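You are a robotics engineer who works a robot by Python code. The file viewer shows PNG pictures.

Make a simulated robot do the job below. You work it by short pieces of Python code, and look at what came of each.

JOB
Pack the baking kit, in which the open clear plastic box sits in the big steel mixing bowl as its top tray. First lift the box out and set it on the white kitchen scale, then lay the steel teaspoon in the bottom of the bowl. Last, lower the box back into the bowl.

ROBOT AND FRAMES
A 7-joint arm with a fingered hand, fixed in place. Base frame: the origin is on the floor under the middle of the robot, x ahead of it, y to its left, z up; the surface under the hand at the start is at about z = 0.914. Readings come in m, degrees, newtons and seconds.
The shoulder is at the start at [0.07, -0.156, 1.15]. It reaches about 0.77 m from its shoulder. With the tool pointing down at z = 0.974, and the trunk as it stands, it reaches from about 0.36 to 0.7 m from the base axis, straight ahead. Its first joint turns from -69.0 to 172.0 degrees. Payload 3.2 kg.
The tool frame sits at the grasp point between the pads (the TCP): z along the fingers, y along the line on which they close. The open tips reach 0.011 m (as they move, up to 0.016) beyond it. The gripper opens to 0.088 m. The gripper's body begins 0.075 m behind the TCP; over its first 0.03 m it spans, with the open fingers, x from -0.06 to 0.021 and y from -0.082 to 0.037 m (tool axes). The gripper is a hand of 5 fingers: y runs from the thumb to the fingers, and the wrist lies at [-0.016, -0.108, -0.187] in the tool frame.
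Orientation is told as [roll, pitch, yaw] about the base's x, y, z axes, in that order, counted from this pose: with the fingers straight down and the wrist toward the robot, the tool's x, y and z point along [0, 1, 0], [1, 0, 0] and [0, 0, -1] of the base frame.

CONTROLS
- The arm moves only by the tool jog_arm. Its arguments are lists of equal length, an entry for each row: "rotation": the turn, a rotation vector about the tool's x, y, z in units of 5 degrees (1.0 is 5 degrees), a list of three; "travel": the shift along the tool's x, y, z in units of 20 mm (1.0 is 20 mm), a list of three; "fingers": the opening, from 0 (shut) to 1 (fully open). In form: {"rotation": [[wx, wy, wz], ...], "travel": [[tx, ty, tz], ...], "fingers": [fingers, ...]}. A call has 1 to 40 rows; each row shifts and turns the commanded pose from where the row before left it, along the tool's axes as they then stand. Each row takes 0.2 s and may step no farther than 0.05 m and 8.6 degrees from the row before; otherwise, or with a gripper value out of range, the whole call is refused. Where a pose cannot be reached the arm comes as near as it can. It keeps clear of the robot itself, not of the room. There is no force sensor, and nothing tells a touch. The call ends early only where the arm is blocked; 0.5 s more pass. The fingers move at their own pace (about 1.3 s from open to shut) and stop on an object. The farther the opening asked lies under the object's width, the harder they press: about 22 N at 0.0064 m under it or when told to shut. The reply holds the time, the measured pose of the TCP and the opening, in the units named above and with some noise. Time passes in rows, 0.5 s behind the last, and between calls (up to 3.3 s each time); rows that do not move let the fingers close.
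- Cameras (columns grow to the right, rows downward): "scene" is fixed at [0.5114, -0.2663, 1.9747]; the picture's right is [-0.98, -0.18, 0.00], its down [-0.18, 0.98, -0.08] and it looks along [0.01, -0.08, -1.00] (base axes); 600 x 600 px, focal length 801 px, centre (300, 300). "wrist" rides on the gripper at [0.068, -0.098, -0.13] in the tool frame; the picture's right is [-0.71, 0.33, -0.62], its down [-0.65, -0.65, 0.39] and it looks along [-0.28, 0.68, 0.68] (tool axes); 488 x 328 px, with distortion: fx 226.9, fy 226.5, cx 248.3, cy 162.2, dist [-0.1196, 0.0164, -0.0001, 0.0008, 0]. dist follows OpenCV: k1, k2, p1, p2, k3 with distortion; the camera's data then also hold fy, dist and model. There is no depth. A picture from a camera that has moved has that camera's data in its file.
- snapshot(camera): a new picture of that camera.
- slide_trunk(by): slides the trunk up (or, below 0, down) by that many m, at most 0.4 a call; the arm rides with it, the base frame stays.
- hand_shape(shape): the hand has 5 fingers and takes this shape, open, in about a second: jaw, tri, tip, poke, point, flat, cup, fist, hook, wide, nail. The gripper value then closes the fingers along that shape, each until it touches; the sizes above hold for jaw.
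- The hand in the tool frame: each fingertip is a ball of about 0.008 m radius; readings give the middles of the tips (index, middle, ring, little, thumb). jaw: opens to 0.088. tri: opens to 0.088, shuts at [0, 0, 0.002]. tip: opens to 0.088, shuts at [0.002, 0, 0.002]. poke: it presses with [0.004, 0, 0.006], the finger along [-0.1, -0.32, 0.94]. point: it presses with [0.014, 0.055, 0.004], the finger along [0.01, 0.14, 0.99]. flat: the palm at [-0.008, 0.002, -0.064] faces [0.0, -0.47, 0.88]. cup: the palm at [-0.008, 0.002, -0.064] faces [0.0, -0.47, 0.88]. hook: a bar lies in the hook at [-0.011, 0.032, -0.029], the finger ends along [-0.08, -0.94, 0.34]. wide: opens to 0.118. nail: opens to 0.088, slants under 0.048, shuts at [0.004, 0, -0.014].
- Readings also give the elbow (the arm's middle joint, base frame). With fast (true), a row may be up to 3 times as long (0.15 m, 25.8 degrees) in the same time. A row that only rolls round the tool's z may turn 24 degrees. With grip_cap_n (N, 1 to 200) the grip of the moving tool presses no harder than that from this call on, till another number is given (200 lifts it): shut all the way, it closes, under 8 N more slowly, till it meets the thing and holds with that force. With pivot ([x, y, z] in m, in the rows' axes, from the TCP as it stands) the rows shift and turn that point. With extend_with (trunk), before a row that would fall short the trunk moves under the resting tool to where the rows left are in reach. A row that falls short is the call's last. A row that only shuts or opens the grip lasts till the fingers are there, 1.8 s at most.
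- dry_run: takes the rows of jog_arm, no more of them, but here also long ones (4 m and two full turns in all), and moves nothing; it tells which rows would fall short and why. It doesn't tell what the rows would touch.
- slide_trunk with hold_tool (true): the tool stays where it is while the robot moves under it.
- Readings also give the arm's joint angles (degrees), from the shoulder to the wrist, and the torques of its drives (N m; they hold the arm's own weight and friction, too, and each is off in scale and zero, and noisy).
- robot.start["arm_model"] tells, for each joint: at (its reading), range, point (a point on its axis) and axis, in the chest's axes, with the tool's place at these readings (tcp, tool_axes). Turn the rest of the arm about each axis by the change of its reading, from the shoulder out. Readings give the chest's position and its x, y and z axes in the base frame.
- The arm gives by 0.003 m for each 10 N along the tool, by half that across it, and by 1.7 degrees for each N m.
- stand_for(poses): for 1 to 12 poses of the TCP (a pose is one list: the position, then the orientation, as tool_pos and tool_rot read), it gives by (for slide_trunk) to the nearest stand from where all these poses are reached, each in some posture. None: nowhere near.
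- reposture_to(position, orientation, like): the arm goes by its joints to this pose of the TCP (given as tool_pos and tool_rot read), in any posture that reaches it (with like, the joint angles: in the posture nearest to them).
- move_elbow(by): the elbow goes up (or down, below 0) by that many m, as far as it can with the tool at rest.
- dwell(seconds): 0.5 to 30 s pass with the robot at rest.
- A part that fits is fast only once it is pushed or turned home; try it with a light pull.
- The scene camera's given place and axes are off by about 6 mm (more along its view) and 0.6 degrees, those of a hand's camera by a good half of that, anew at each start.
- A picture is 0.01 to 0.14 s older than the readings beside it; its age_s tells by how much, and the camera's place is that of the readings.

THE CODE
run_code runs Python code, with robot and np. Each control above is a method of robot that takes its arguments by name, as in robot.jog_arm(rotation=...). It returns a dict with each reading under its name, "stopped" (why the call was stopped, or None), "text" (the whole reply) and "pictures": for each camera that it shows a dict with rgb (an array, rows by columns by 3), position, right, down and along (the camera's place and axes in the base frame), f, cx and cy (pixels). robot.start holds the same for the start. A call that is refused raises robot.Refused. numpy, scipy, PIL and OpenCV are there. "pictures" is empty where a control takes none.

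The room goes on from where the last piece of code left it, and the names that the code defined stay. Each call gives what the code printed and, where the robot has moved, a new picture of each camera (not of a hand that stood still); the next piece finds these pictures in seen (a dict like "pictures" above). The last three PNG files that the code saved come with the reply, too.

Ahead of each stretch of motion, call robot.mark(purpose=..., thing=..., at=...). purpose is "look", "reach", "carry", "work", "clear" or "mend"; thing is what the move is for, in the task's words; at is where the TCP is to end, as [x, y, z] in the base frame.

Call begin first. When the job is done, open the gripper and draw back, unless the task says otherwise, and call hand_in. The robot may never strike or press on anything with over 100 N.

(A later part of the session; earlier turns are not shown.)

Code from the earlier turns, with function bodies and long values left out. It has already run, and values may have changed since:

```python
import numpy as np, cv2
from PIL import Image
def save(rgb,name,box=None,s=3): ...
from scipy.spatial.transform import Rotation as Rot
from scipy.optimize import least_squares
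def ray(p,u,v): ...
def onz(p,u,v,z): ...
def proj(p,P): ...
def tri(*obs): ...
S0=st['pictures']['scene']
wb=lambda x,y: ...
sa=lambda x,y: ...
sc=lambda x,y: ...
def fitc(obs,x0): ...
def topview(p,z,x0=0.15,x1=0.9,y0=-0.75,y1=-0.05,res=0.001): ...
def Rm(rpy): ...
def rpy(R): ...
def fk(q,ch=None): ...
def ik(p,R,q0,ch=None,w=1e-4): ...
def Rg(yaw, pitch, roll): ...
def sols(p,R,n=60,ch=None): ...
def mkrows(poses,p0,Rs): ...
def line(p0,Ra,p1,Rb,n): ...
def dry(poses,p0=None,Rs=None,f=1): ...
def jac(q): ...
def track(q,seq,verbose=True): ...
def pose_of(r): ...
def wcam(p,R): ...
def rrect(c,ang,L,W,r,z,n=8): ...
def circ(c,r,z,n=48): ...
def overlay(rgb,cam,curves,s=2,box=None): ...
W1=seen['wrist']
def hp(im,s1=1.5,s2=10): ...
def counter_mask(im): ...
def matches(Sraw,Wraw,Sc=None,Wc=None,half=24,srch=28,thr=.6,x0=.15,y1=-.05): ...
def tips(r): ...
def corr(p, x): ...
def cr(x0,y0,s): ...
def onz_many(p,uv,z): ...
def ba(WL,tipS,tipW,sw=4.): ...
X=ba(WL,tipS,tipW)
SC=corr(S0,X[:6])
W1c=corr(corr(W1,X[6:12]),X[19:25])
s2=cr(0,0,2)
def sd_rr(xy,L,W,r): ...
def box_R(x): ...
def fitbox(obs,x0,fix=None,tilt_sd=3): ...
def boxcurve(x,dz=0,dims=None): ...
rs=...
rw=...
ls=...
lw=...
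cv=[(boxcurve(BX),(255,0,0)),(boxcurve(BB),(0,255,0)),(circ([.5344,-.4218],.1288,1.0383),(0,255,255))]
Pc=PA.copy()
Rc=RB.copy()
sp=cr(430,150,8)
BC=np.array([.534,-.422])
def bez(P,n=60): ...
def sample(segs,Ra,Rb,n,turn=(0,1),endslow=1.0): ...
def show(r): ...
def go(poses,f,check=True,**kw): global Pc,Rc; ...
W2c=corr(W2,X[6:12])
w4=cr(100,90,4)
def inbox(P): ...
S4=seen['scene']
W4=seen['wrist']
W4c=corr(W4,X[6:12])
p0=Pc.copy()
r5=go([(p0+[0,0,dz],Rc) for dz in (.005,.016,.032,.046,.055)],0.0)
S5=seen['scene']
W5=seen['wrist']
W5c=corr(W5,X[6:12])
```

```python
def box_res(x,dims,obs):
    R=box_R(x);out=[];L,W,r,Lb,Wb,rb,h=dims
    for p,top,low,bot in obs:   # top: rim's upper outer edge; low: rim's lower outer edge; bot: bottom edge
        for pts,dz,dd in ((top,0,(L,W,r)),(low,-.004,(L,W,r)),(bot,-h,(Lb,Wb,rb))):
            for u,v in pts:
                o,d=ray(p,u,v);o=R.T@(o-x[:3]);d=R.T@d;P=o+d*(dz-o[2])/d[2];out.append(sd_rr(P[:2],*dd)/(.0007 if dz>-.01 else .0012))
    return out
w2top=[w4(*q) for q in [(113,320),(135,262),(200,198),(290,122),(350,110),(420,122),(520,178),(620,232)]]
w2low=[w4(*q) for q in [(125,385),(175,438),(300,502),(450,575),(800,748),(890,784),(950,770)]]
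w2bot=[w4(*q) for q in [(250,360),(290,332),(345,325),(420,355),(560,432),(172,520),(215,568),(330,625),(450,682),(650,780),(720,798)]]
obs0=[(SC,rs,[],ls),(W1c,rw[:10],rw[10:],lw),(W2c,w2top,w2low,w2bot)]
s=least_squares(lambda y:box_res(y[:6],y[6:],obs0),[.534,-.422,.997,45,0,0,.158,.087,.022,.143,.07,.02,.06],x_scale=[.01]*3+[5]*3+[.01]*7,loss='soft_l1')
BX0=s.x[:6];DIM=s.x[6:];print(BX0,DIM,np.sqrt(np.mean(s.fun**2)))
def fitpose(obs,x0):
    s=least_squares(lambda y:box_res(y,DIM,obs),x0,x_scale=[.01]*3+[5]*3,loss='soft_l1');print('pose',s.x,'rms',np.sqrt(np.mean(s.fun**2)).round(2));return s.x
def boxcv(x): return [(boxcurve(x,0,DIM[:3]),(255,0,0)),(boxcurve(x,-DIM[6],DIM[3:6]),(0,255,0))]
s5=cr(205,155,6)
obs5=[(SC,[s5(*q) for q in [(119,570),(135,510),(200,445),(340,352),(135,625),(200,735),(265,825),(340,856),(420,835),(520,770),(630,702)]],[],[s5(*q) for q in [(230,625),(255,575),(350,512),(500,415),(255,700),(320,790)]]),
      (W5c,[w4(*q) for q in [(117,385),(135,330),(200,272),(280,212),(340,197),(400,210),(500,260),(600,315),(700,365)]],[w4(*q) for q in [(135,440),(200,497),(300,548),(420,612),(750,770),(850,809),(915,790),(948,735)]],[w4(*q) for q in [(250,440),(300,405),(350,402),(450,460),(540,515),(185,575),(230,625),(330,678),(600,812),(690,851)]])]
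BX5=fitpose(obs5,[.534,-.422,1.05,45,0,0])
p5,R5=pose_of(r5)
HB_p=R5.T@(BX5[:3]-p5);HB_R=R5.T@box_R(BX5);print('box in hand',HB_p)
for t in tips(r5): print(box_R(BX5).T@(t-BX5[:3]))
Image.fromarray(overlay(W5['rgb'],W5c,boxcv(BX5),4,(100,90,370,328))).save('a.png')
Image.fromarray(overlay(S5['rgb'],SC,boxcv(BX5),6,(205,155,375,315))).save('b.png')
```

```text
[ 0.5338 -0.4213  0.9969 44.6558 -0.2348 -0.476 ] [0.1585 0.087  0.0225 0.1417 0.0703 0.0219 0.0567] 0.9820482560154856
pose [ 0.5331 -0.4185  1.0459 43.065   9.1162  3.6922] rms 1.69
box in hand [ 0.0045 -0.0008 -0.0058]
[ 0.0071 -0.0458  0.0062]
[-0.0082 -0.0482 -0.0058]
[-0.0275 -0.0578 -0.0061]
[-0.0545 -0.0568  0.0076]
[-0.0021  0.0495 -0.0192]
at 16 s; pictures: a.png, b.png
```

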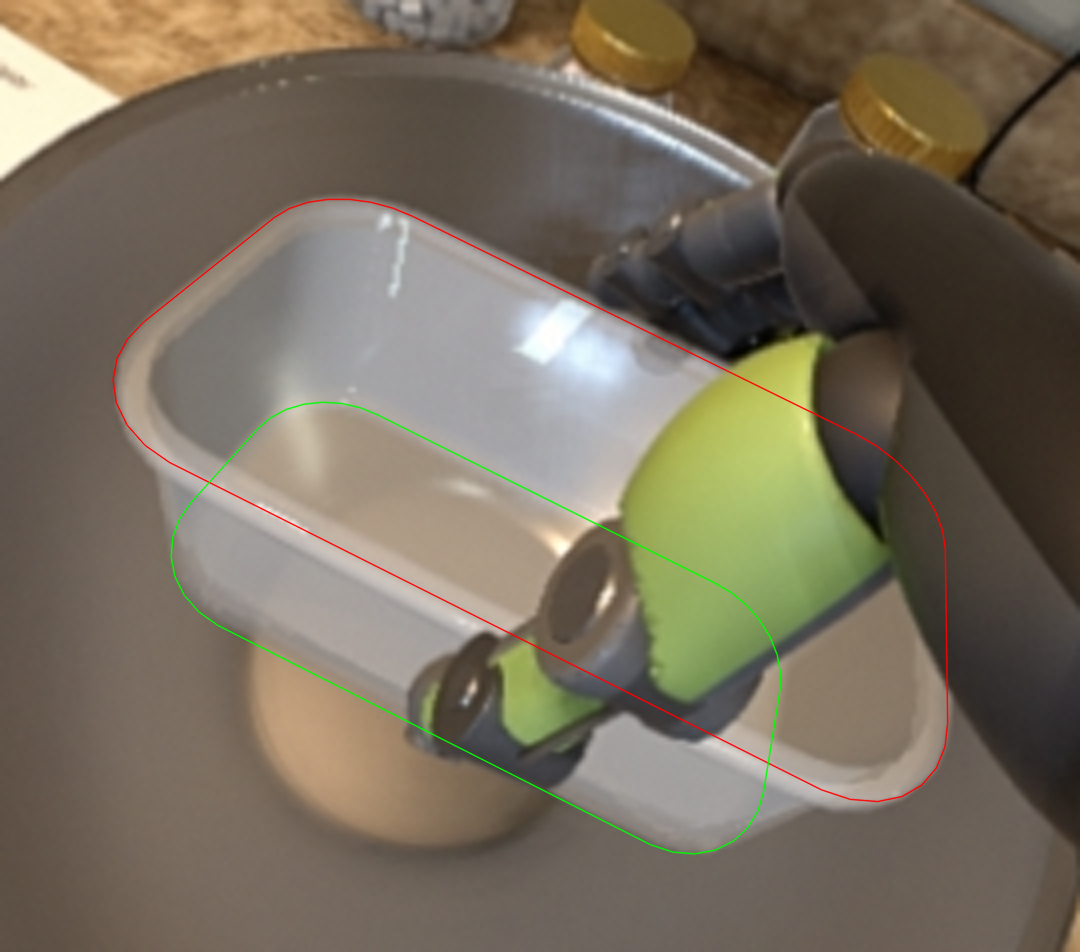

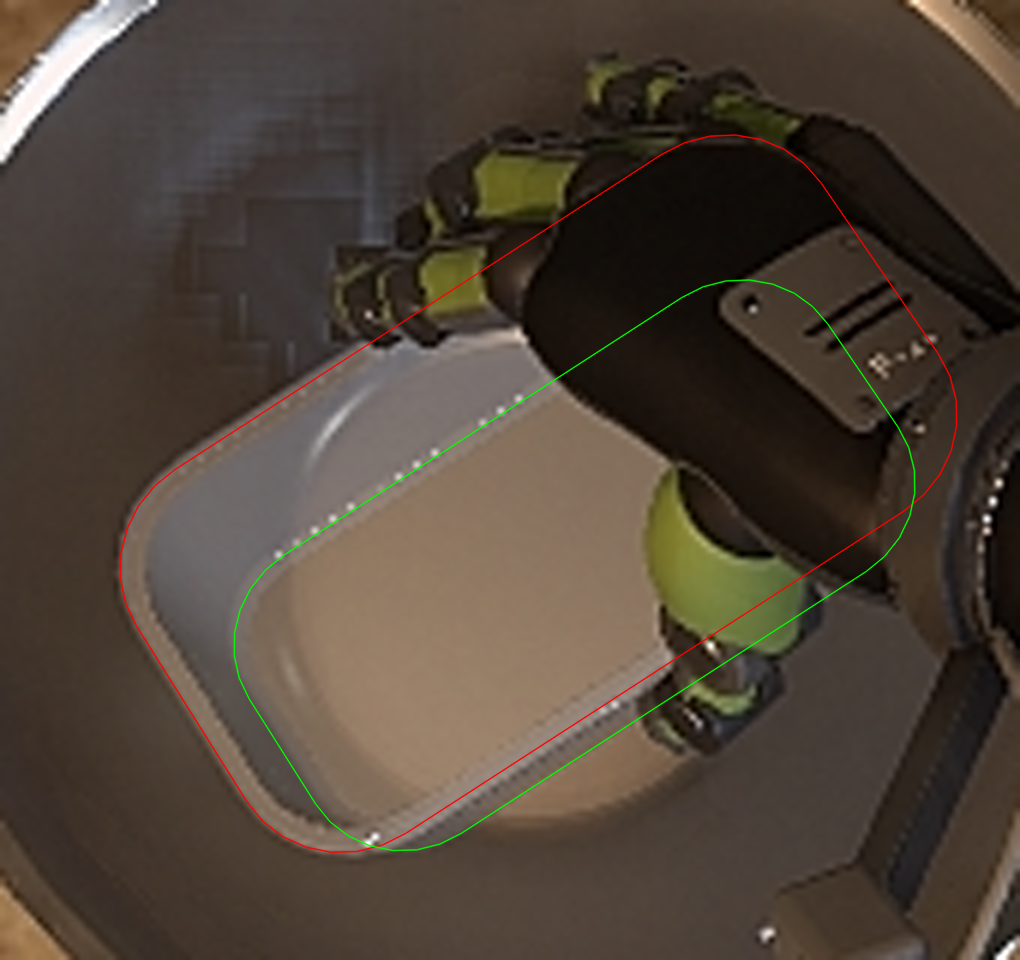

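```python
def hand_for(c,ztop,yaw,HB_p,HB_R):
    R=Rot.from_euler('z',yaw,degrees=True).as_matrix()@HB_R.T
    return np.array([c[0],c[1],ztop])-R@HB_p,R
SCc=np.array([.731,-.255])
PS,RSl=hand_for(SCc,.9925,43,HB_p,HB_R);print(PS,rpy(RSl))
a=Pc.copy();e=PS+[0,0,.016];d=(e-a)*[1,1,0];L=np.linalg.norm(d);d/=L;H=1.118
at=lambda s,z:np.r_[(a+d*s)[:2],z]
ps=sample([[a,at(0,H),at(.06,H)],[at(.06,H),at(L-.07,H)],[at(L-.07,H),at(L,H),at(L,1.04)],[at(L,1.04),e]],Pc*0+Rc if False else Rc,RSl,20,turn=(0.05,.7),endslow=.6)
def clear_box(ps,HB_p,HB_R):
    out=[]
    for p,R in ps:
        B=rrect([0,0],0,DIM[3]+.006,DIM[4]+.006,DIM[5],-.06)@(R@HB_R).T+p+R@HB_p
        B=np.vstack([B,(B+np.roll(B,1,0))/2]);out.append(np.hypot(np.hypot(*(B[:,:2]-BC).T)-.126,B[:,2]-1.038).min())
    return np.round(out,3)
print(clear_box(ps,HB_p,HB_R))
robot.mark(purpose='carry',thing='clear plastic box',at=PS.tolist())
if clear_box(ps,HB_p,HB_R).min()>.015: r6=go(ps,0.0)
```

```text
[ 0.7314 -0.2578  0.9856] [ 24.5744 -11.9698 -46.2316]
[0.057 0.051 0.046 0.036 0.028 0.021 0.024 0.027 0.031 0.027 0.027 0.03
 0.042 0.054 0.066 0.077 0.088 0.097 0.104 0.107]
rows 20 max step 0.029 max turn 1.6
{'t': 21.5, 'stopped': None, 'tool_pos': [0.7318, -0.2578, 1.0014], 'tool_rot': [24.4, -11.6, -46.1], 'gripper_width': 0.0842, 'fingertips': [[0.0083, 0.0442, -0.0001], [-0.01, 0.0439, 0.0041], [-0.0268, 0.0525, -0.0009], [-0.0475, 0.0556, -0.025], [-0.0001, -0.0545, 0.0006]], 'joint angles': [98.9, 40.7, 73.0, 62.5, -125.3, -48.4, 93.1], 'joint torques': [16.05, -0.92, 6.68, -1.29, -0.66, 0.51, -0.02], 'elbow': [0.2751, -0.2974, 1.1722], 'chest position': [0.0011, -0.0018, 1.147]}
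err [ 0.0004  0.     -0.0002] [0.1485 0.3792 0.096 ]
at 22 s; pictures: scene, wrist
```

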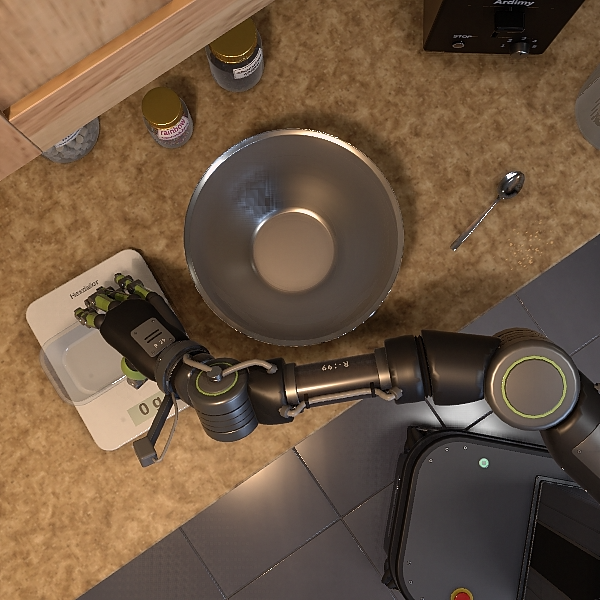

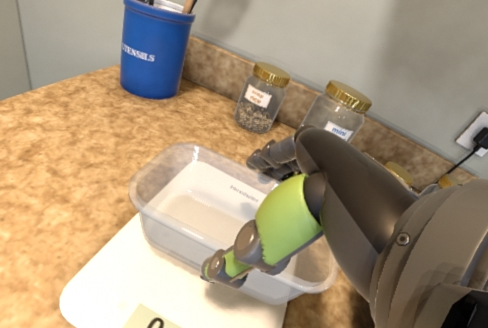

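```python
S6=seen['scene'];W6=seen['wrist'];W6c=corr(W6,X[6:12])
def box_from_hand(r,HB_p,HB_R):
    p,R=pose_of(r);e=Rot.from_matrix(R@HB_R).as_euler('xyz',degrees=True);return np.r_[p+R@HB_p,e[2],e[0],e[1]]
BX6=box_from_hand(r6,HB_p,HB_R);print(BX6)
Image.fromarray(overlay(W6['rgb'],W6c,boxcv(BX6),4,(100,90,370,328))).save('a.png')
Image.fromarray(overlay(S6['rgb'],SC,boxcv(BX6),5,(15,240,225,460))).save('b.png')
save(W6['rgb'],'c.png',(100,90,370,328),4)
```

```text
[ 0.7315 -0.255   1.0083 43.0965  0.3674  0.1758]
at 22 s; pictures: a.png, b.png, c.png
```

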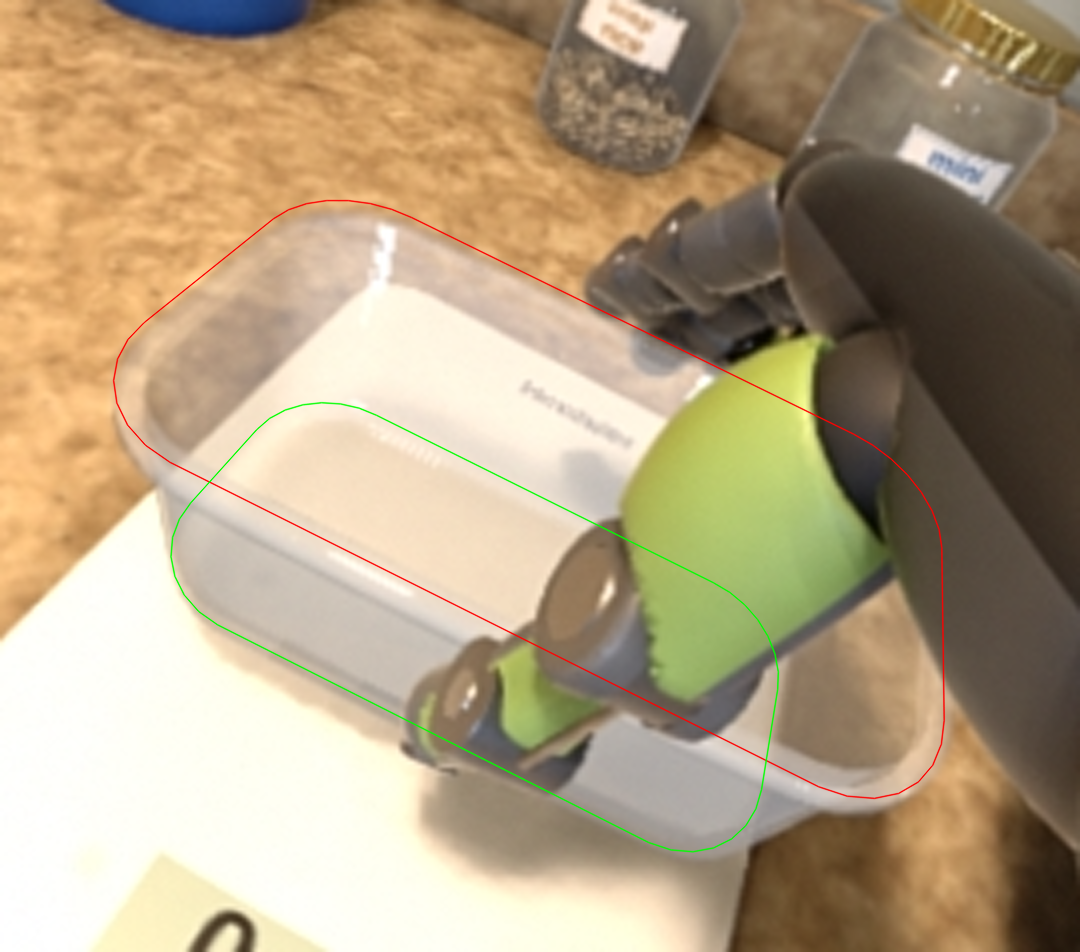

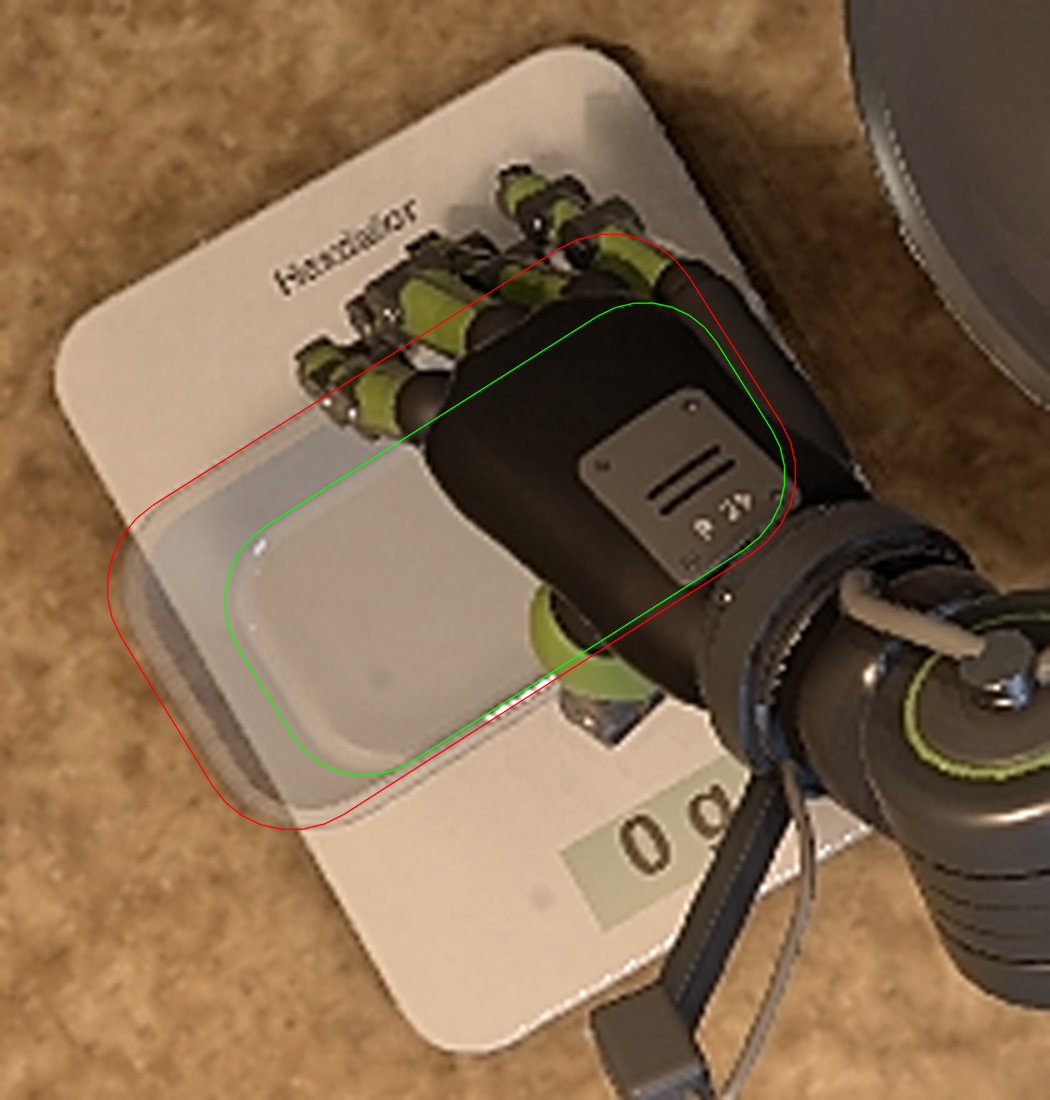

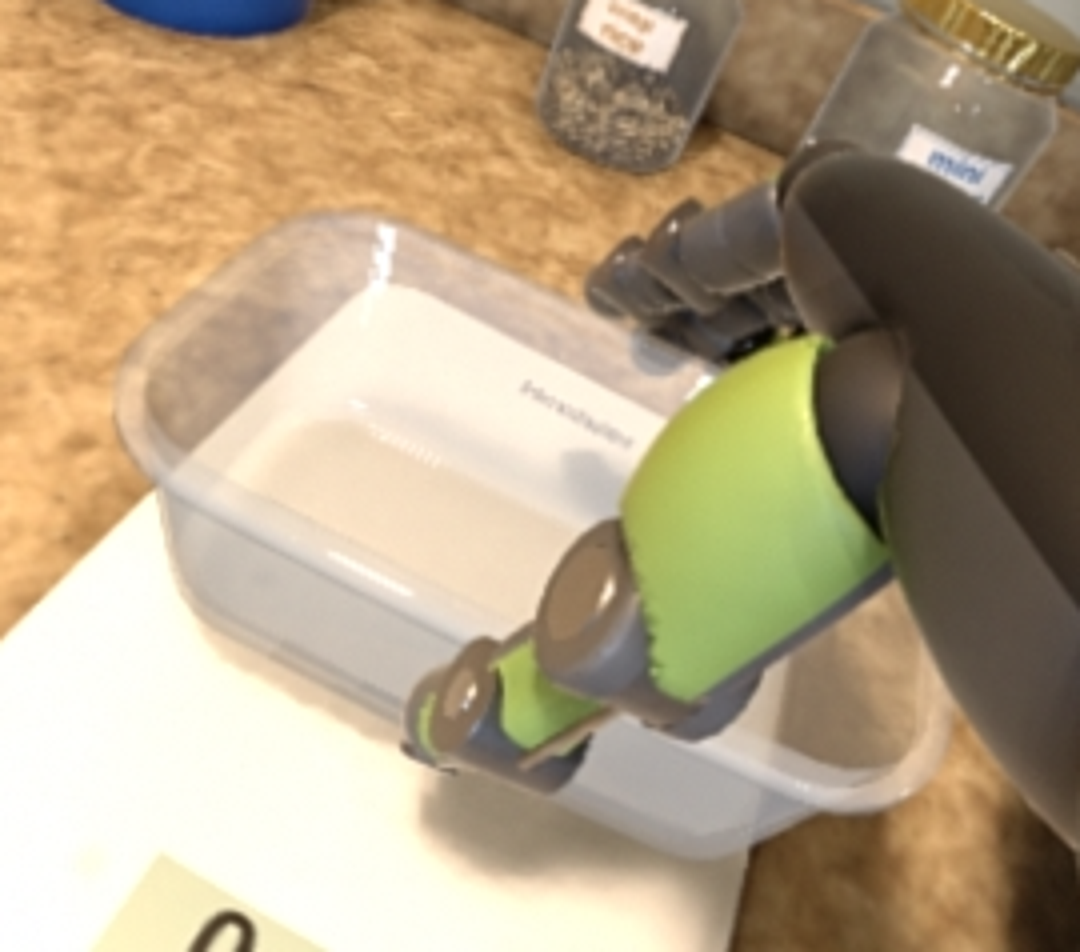

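```python
p0=Pc.copy()
r7=go([(p0-[0,0,dz],Rc) for dz in (.006,.011,.014,.016)],0.0)
save(seen['scene']['rgb'],'a.png',(15,240,225,460),4)
```

```text
rows 4 max step 0.006 max turn 0.0
{'t': 22.9, 'stopped': None, 'tool_pos': [0.7315, -0.2588, 0.988], 'tool_rot': [24.6, -11.8, -46.2], 'gripper_width': 0.0857, 'fingertips': [[0.0093, 0.0425, 0.0008], [-0.0094, 0.045, 0.0045], [-0.0279, 0.0505, -0.0006], [-0.0475, 0.0556, -0.025], [0.0006, -0.0533, 0.0004]], 'joint angles': [97.6, 40.4, 72.1, 62.0, -126.4, -46.8, 94.9], 'joint torques': [14.02, -0.22, 5.6, -0.72, -0.57, 0.43, -0.11], 'elbow': [0.2771, -0.2986, 1.1677], 'chest position': [0.0006, -0.0016, 1.1471]}
err [ 0.0001 -0.001   0.0024] [0.1399 0.0994 0.0368]
at 23 s; pictures: scene, wrist, a.png
```

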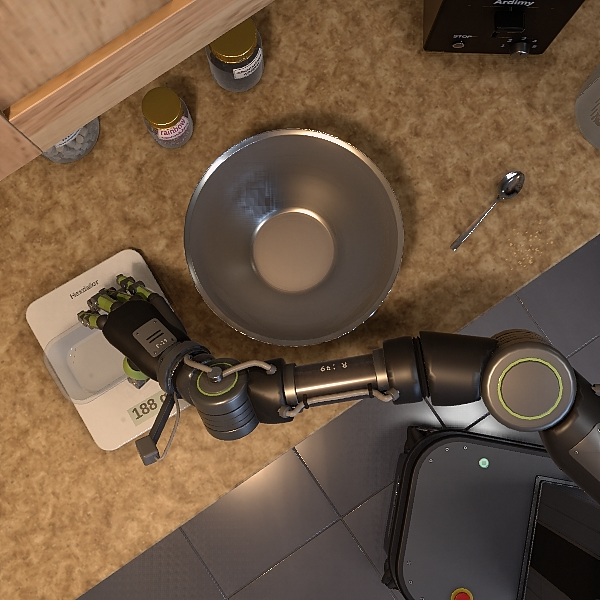

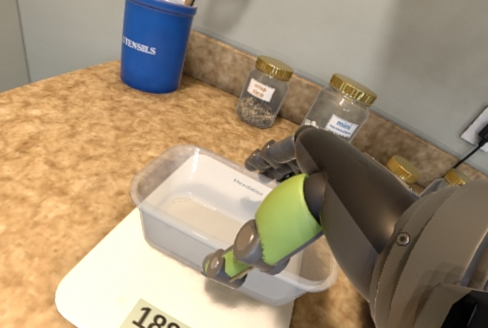

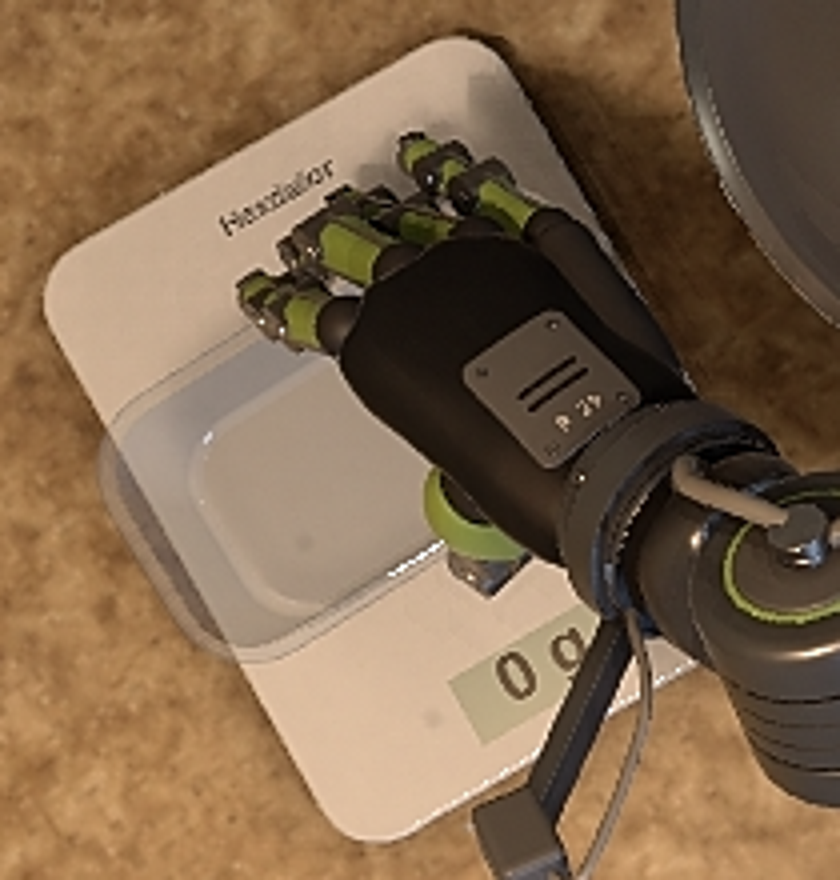

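```python
SE=onz(SC,*sp(182,792),0.917);ST=onz(SC,*sp(735,182),0.921);SN=onz(SC,*sp(553,385),0.922)
us=(SE-ST)[:2];Ls=np.linalg.norm(us);us/=Ls;angS=np.degrees(np.arctan2(us[1],us[0]));print(SE,ST,SN,Ls,angS)
GS=ST[:2]+us*.066;RP=Rg(angS-90,0,0)
HV=np.r_[GS-us*.004,.985];a=Pc.copy();H=1.10
d=np.r_[(HV-a)[:2],0];L=np.linalg.norm(d);d/=L
ps=sample([[a,at(0,H),at(.10,H)],[at(.10,H),at(L-.10,H)],[at(L-.10,H),at(L,H),HV]],Rc,RP,23,turn=(.1,.9),endslow=.8)
rot,tr=mkrows(ps,Pc,Rc);print(robot.dry_run(rotation=rot,travel=tr,fingers=[1]*len(rot))['text'],np.linalg.norm(tr,axis=1).max()*.02)
robot.mark(purpose='clear',thing='clear plastic box',at=ps[4][0].tolist())
r8=go([(Pc,Rc)],1.0,check=False)
```

```text
[ 0.3269 -0.4618  0.917 ] [ 0.2535 -0.5789  0.921 ] [ 0.2782 -0.5392  0.922 ] 0.13826126824636112 57.8932665315102
every row is in reach
fingertips at the last pose, as now bent (base frame): [[0.327, -0.541, 0.984], [0.319, -0.559, 0.981], [0.315, -0.578, 0.986], [0.308, -0.596, 1.011], [0.242, -0.498, 0.985]] 0.041323713407961725
rows 1 max step 0.0 max turn 0.0
{'t': 24.4, 'stopped': None, 'tool_pos': [0.731, -0.2575, 0.9868], 'tool_rot': [24.5, -11.6, -46.2], 'gripper_width': 0.1177, 'fingertips': [[0.0092, 0.0639, -0.0105], [-0.0102, 0.0662, -0.0065], [-0.028, 0.0656, -0.0106], [-0.0488, 0.0605, -0.0313], [-0.0001, -0.068, -0.0041]], 'joint angles': [97.6, 40.4, 72.0, 62.0, -126.4, -46.9, 94.9], 'joint torques': [15.17, -0.38, 6.26, -1.03, -0.65, 0.43, -0.02], 'elbow': [0.2771, -0.2986, 1.1677], 'chest position': [0.001, -0.0018, 1.147]}
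err [-0.0004  0.0003  0.0012] [0.2166 0.3084 0.0164]
at 24 s; pictures: scene, wrist
```

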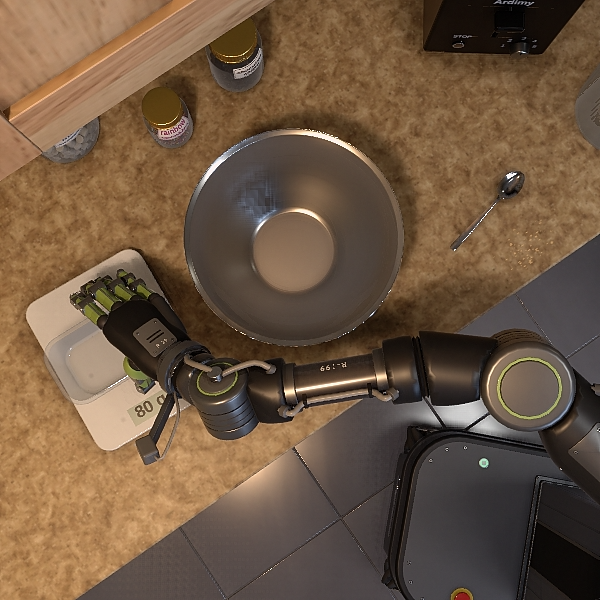

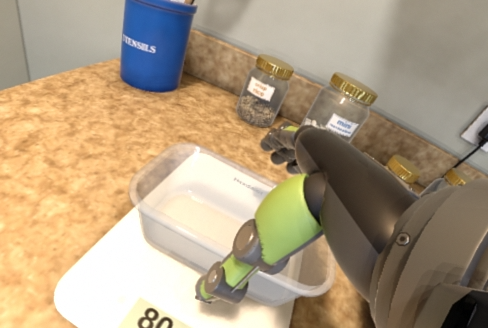

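```python
robot.mark(purpose='reach',thing='steel teaspoon',at=[*GS,.912])
r9=go(ps,1.0)
if r9 and not r9['stopped']:
    r10=robot.hand_shape(shape='nail');show(r10)
```

```text
rows 23 max step 0.041 max turn 3.4
{'t': 30.0, 'stopped': None, 'tool_pos': [0.286, -0.5258, 0.9867], 'tool_rot': [0.1, 0.1, -32.0], 'gripper_width': 0.1179, 'fingertips': [[0.0082, 0.0651, -0.0112], [-0.0102, 0.0662, -0.0065], [-0.028, 0.0656, -0.0106], [-0.0488, 0.0605, -0.0313], [-0.0001, -0.068, -0.0041]], 'joint angles': [124.5, 136.3, 81.2, 115.0, -112.2, -77.6, 8.4], 'joint torques': [0.62, -6.15, 6.66, 2.57, -0.07, 0.83, 0.04], 'elbow': [-0.0588, -0.3452, 1.0583], 'chest position': [0.0006, -0.0018, 1.1514]}
err [-0.0004  0.0006  0.0017] [0.1378 0.0317 0.1066]
{'t': 30.9, 'stopped': None, 'tool_pos': [0.2857, -0.5257, 0.9867], 'tool_rot': [0.1, 0.0, -32.1], 'gripper_width': 0.0793, 'fingertips': [[0.0012, 0.0497, -0.002], [-0.0098, 0.0007, -0.0358], [-0.0284, -0.0058, -0.0419], [-0.0436, -0.0063, -0.048], [0.0, -0.053, 0.0019]], 'joint angles': [124.5, 136.4, 81.3, 115.0, -112.2, -77.6, 8.4], 'joint torques': [0.56, -5.68, 6.66, 2.72, -0.05, 0.75, 0.0], 'elbow': [-0.0588, -0.3452, 1.0583], 'chest position': [0.0005, -0.0018, 1.1514]}
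at 31 s; pictures: scene, wrist
```

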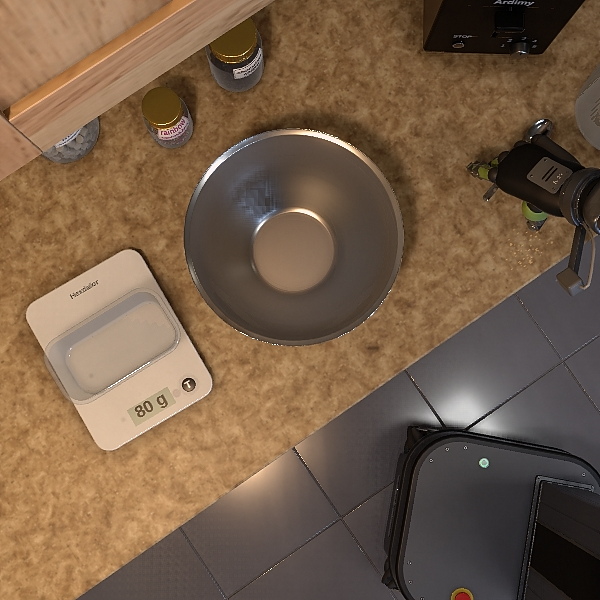

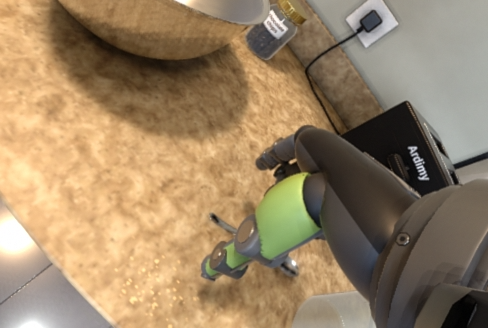

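```python
S10=seen['scene'];W10=seen['wrist'];W10c=corr(W10,X[6:12])
save(S10['rgb'],'a.png',(450,90,600,240),7)
save(W10['rgb'],'b.png',(180,180,380,328),6)
dif=np.abs(S10['rgb'].astype(int)-S0['rgb'].astype(int)).sum(2).clip(0,255).astype(np.uint8);Image.fromarray(dif).save('c.png')
```

```text
at 31 s; pictures: a.png, b.png, c.png
```

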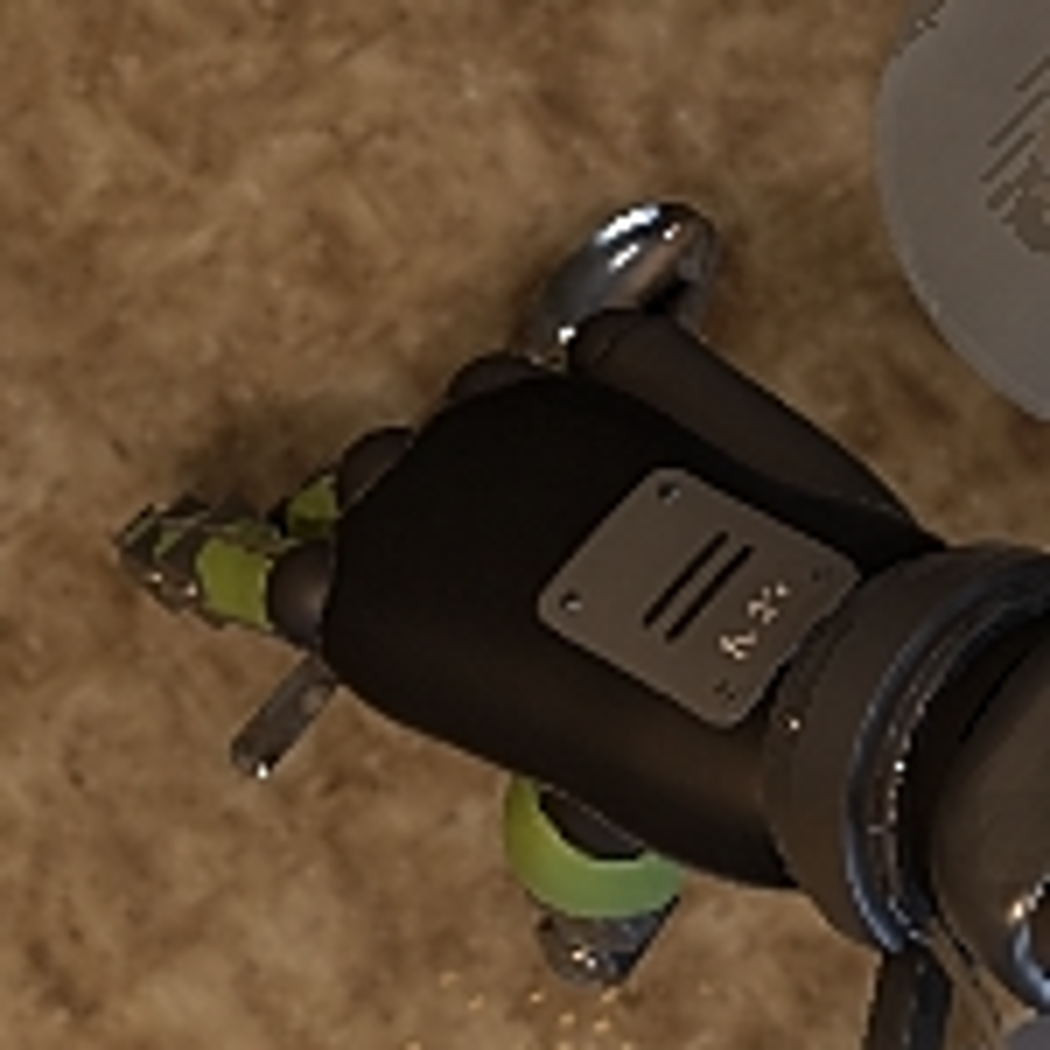

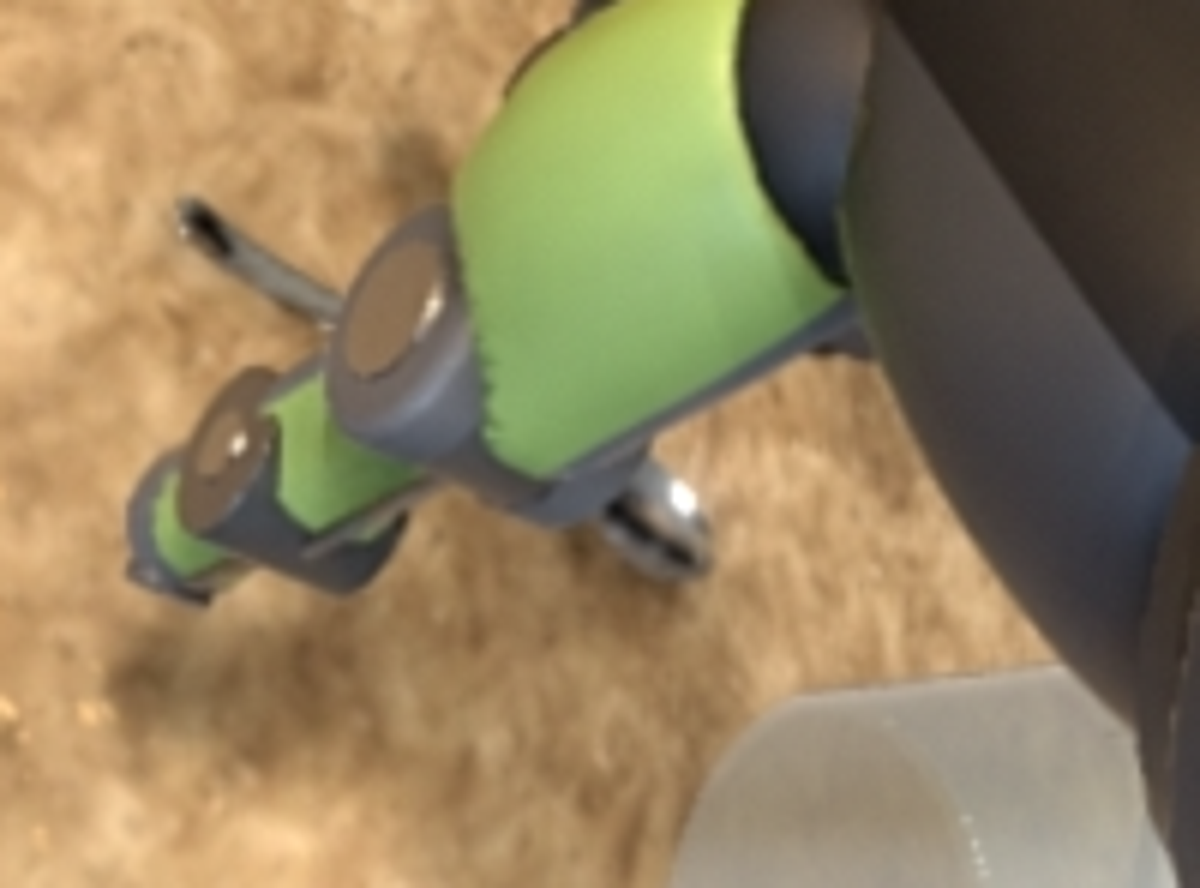

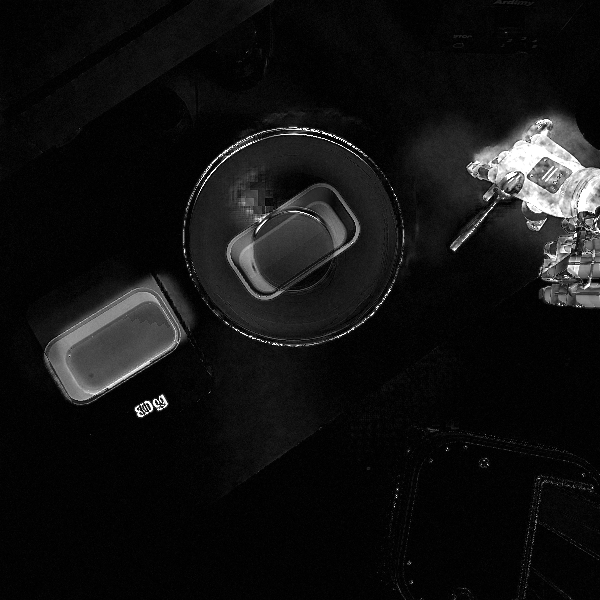

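```python
s7=cr(450,90,7);w6=cr(180,180,6)
print('end',tri((SC,*s7(247,766)),(W10c,*w6(186,215))),onz(SC,*s7(247,766),.917),onz(W10c,*w6(186,215),.917))
print('tip',tri((SC,*s7(697,212)),(W10c,*w6(700,572))),onz(SC,*s7(697,212),.921),onz(W10c,*w6(700,572),.921))
print('handle mid',tri((SC,*s7(322,672)),(W10c,*w6(285,292))),onz(SC,*s7(322,672),.919))
# jug foot
for q in [(940,20),(885,90),(878,170),(900,270),(960,360),(1040,420)]: print('jug scene',onz(SC,*s7(*q),.914))
for q in [(672,880),(700,790),(745,725),(800,695),(880,720),(960,800),(985,880)]: print('jug wrist',onz(W10c,*w6(*q),.914))
for q in [(848,100),(1085,108)]: print('toaster foot',onz(SC,*s2(*q),.92))
save(S10['rgb'],'a.png',(500,20,600,200),6)
save(W10['rgb'],'b.png',(280,80,488,328),4)
save(W1['rgb'],'c.png',(340,130,488,328),4)
```

```text
end (array([ 0.2944, -0.5363,  0.918 ]), [0.0013, 0.0013]) [ 0.295  -0.5355  0.917 ] [ 0.2941 -0.5381  0.917 ]
tip (array([ 0.2255, -0.6583,  0.9173]), [0.0013, 0.0013]) [ 0.2279 -0.6565  0.921 ] [ 0.2245 -0.6548  0.921 ]
handle mid (array([ 0.2825, -0.5574,  0.916 ]), [0.0015, 0.0015]) [ 0.2842 -0.5555  0.919 ]
jug scene [ 0.1853 -0.7054  0.914 ]
jug scene [ 0.1938 -0.6896  0.914 ]
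jug scene [ 0.1928 -0.6737  0.914 ]
jug scene [ 0.1856 -0.6549  0.914 ]
jug scene [ 0.1716 -0.6395  0.914 ]
jug scene [ 0.1547 -0.6307  0.914 ]
jug wrist [ 0.1681 -0.6418  0.914 ]
jug wrist [ 0.1824 -0.6534  0.914 ]
jug wrist [ 0.1919 -0.6704  0.914 ]
jug wrist [ 0.1946 -0.6908  0.914 ]
jug wrist [ 0.1842 -0.7194  0.914 ]
jug wrist [ 0.1605 -0.7471  0.914 ]
jug wrist [ 0.141 -0.752  0.914]
toaster foot [ 0.4094 -0.7218  0.92  ]
toaster foot [ 0.2506 -0.7457  0.92  ]
at 31 s; pictures: a.png, b.png, c.png
```

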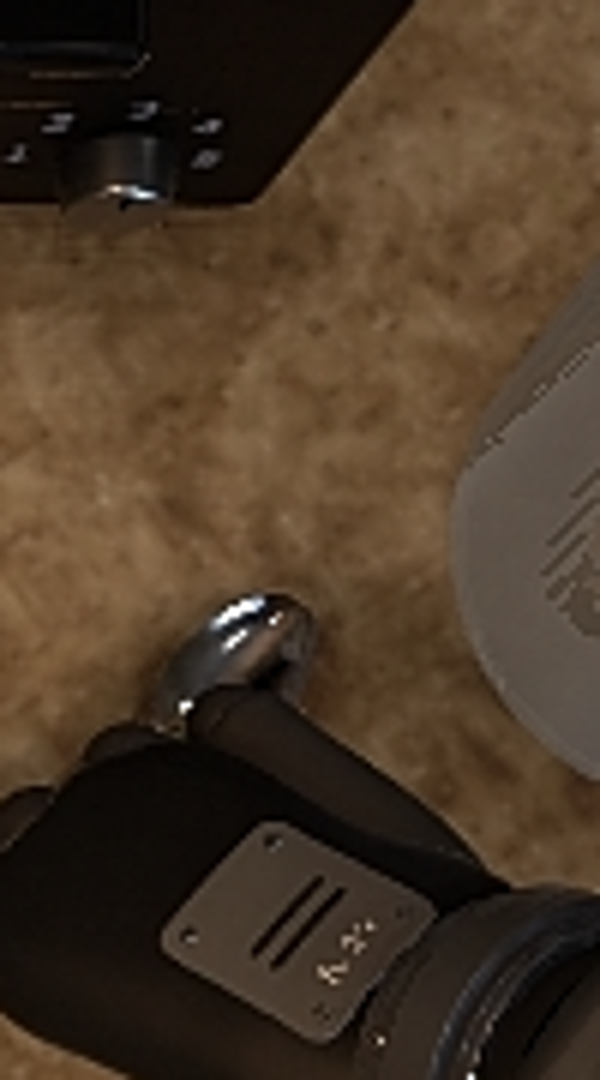

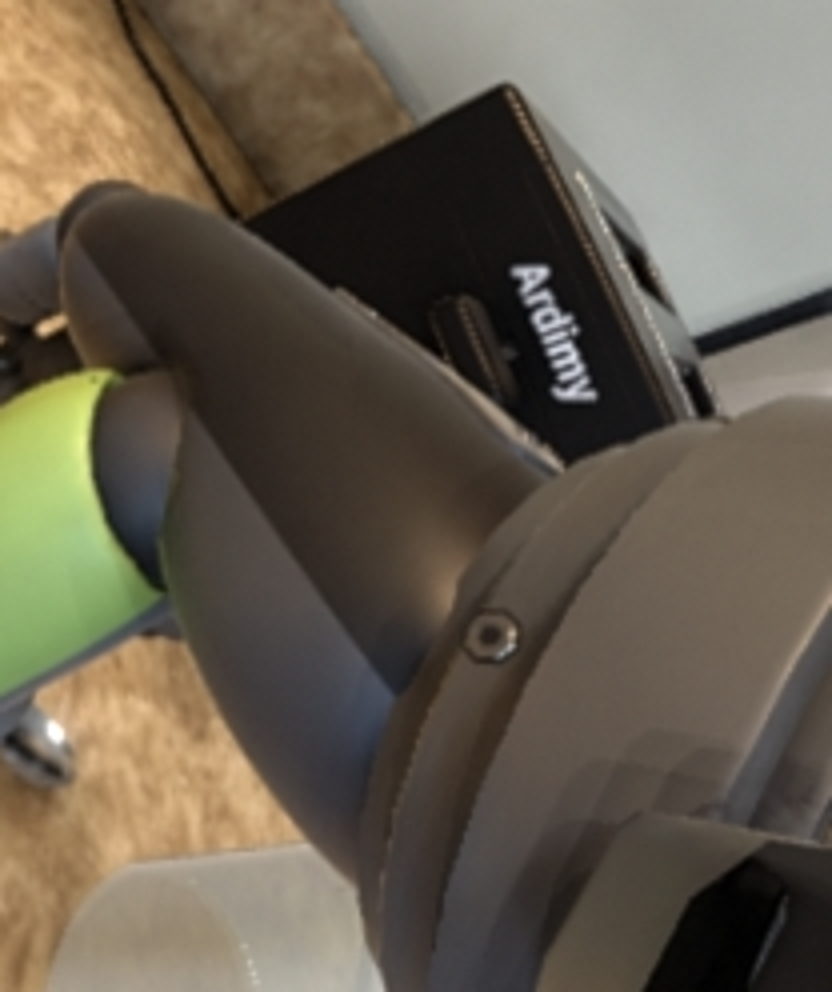

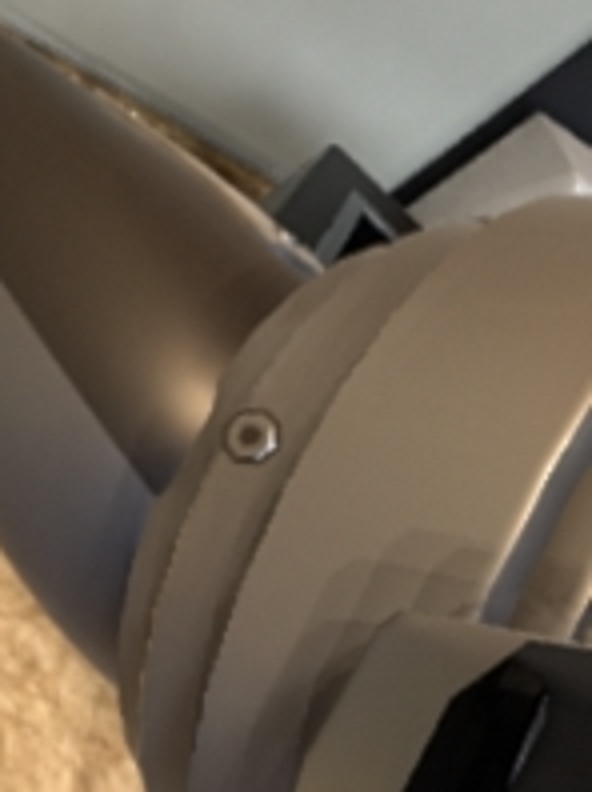

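```python
M10=matches(S0,W10,SC,W10c,srch=8,half=18,thr=.75);W6c=corr(W6,X[6:12]);M6=matches(S0,W6,SC,W6c,srch=8,half=18,thr=.75)
for M in (M10,M6):
    print(len(M))
    for m in M[::max(1,len(M)//8)]: print(m[2][:2],m[3][:2],round(m[4],2))
jp=np.array([onz(SC,*s7(*q),.914)[:2] for q in [(885,90),(878,170),(900,270),(960,360),(1040,420)]]+[onz(W10c,*w6(*q),.914)[:2] for q in [(672,880),(700,790),(745,725),(800,695),(880,720),(960,800),(985,880)]])
s=least_squares(lambda x:np.hypot(*(jp-x[:2]).T)-x[2],[.13,-.69,.06]);JG=s.x;print('jug',JG,s.fun.round(4))
jc=[(circ(JG,JG[2],z),(255,0,0)) for z in (.914,.95,1.0,1.05,1.1)]
Image.fromarray(overlay(W10['rgb'],W10c,jc,4,(260,180,488,328))).save('a.png')
Image.fromarray(overlay(S10['rgb'],SC,jc,4,(450,20,600,310))).save('b.png')
p10,R10=pose_of(r10)
for q,h in [((620,310),.06),((780,405),.085),((940,545),.12),((1045,545),.14)]:
    print(R10.T@(onz(SC,*s7(*q),p10[2]+h)-p10))
save(S6['rgb'],'c.png',(150,320,330,460),6)
```

```text
111
[ 0.376 -0.376] [0.0006 0.0023] 0.83
[ 0.316 -0.436] [0.0008 0.002 ] 0.98
[ 0.356 -0.476] [0.001  0.0016] 0.96
[ 0.316 -0.536] [0.0006 0.0015] 0.83
[ 0.376 -0.576] [0.0008 0.0013] 0.98
[ 0.496 -0.616] [0.0005 0.0008] 0.91
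[ 0.556 -0.636] [0.0009 0.001 ] 0.97
[ 0.516 -0.676] [0.0006 0.0008] 0.95
[ 0.236 -0.716] [0.0002 0.001 ] 0.95
8
[ 0.776 -0.116] [-0.0027 -0.0006] 0.81
[ 0.796 -0.116] [-0.0023 -0.0008] 0.96
[ 0.816 -0.116] [-0.0022 -0.0008] 0.99
[ 0.796 -0.136] [-0.0023 -0.001 ] 0.97
[ 0.816 -0.136] [-0.0023 -0.0009] 0.99
[ 0.836 -0.136] [-0.003  -0.0011] 0.82
[ 0.816 -0.156] [-0.0025 -0.0012] 0.97
[ 0.836 -0.156] [-0.0022 -0.0012] 0.94
jug [ 0.1307 -0.6896  0.0634] [-0.0004  0.0006  0.0015  0.0012  0.0002 -0.0027 -0.0003  0.0007  0.0004
 -0.0022  0.0014 -0.0002]
[-0.0619  0.0226 -0.0601]
[-0.0566 -0.0064 -0.0851]
[-0.0411 -0.0373 -0.1201]
[-0.0431 -0.0472 -0.1401]
at 31 s; pictures: a.png, b.png, c.png
```

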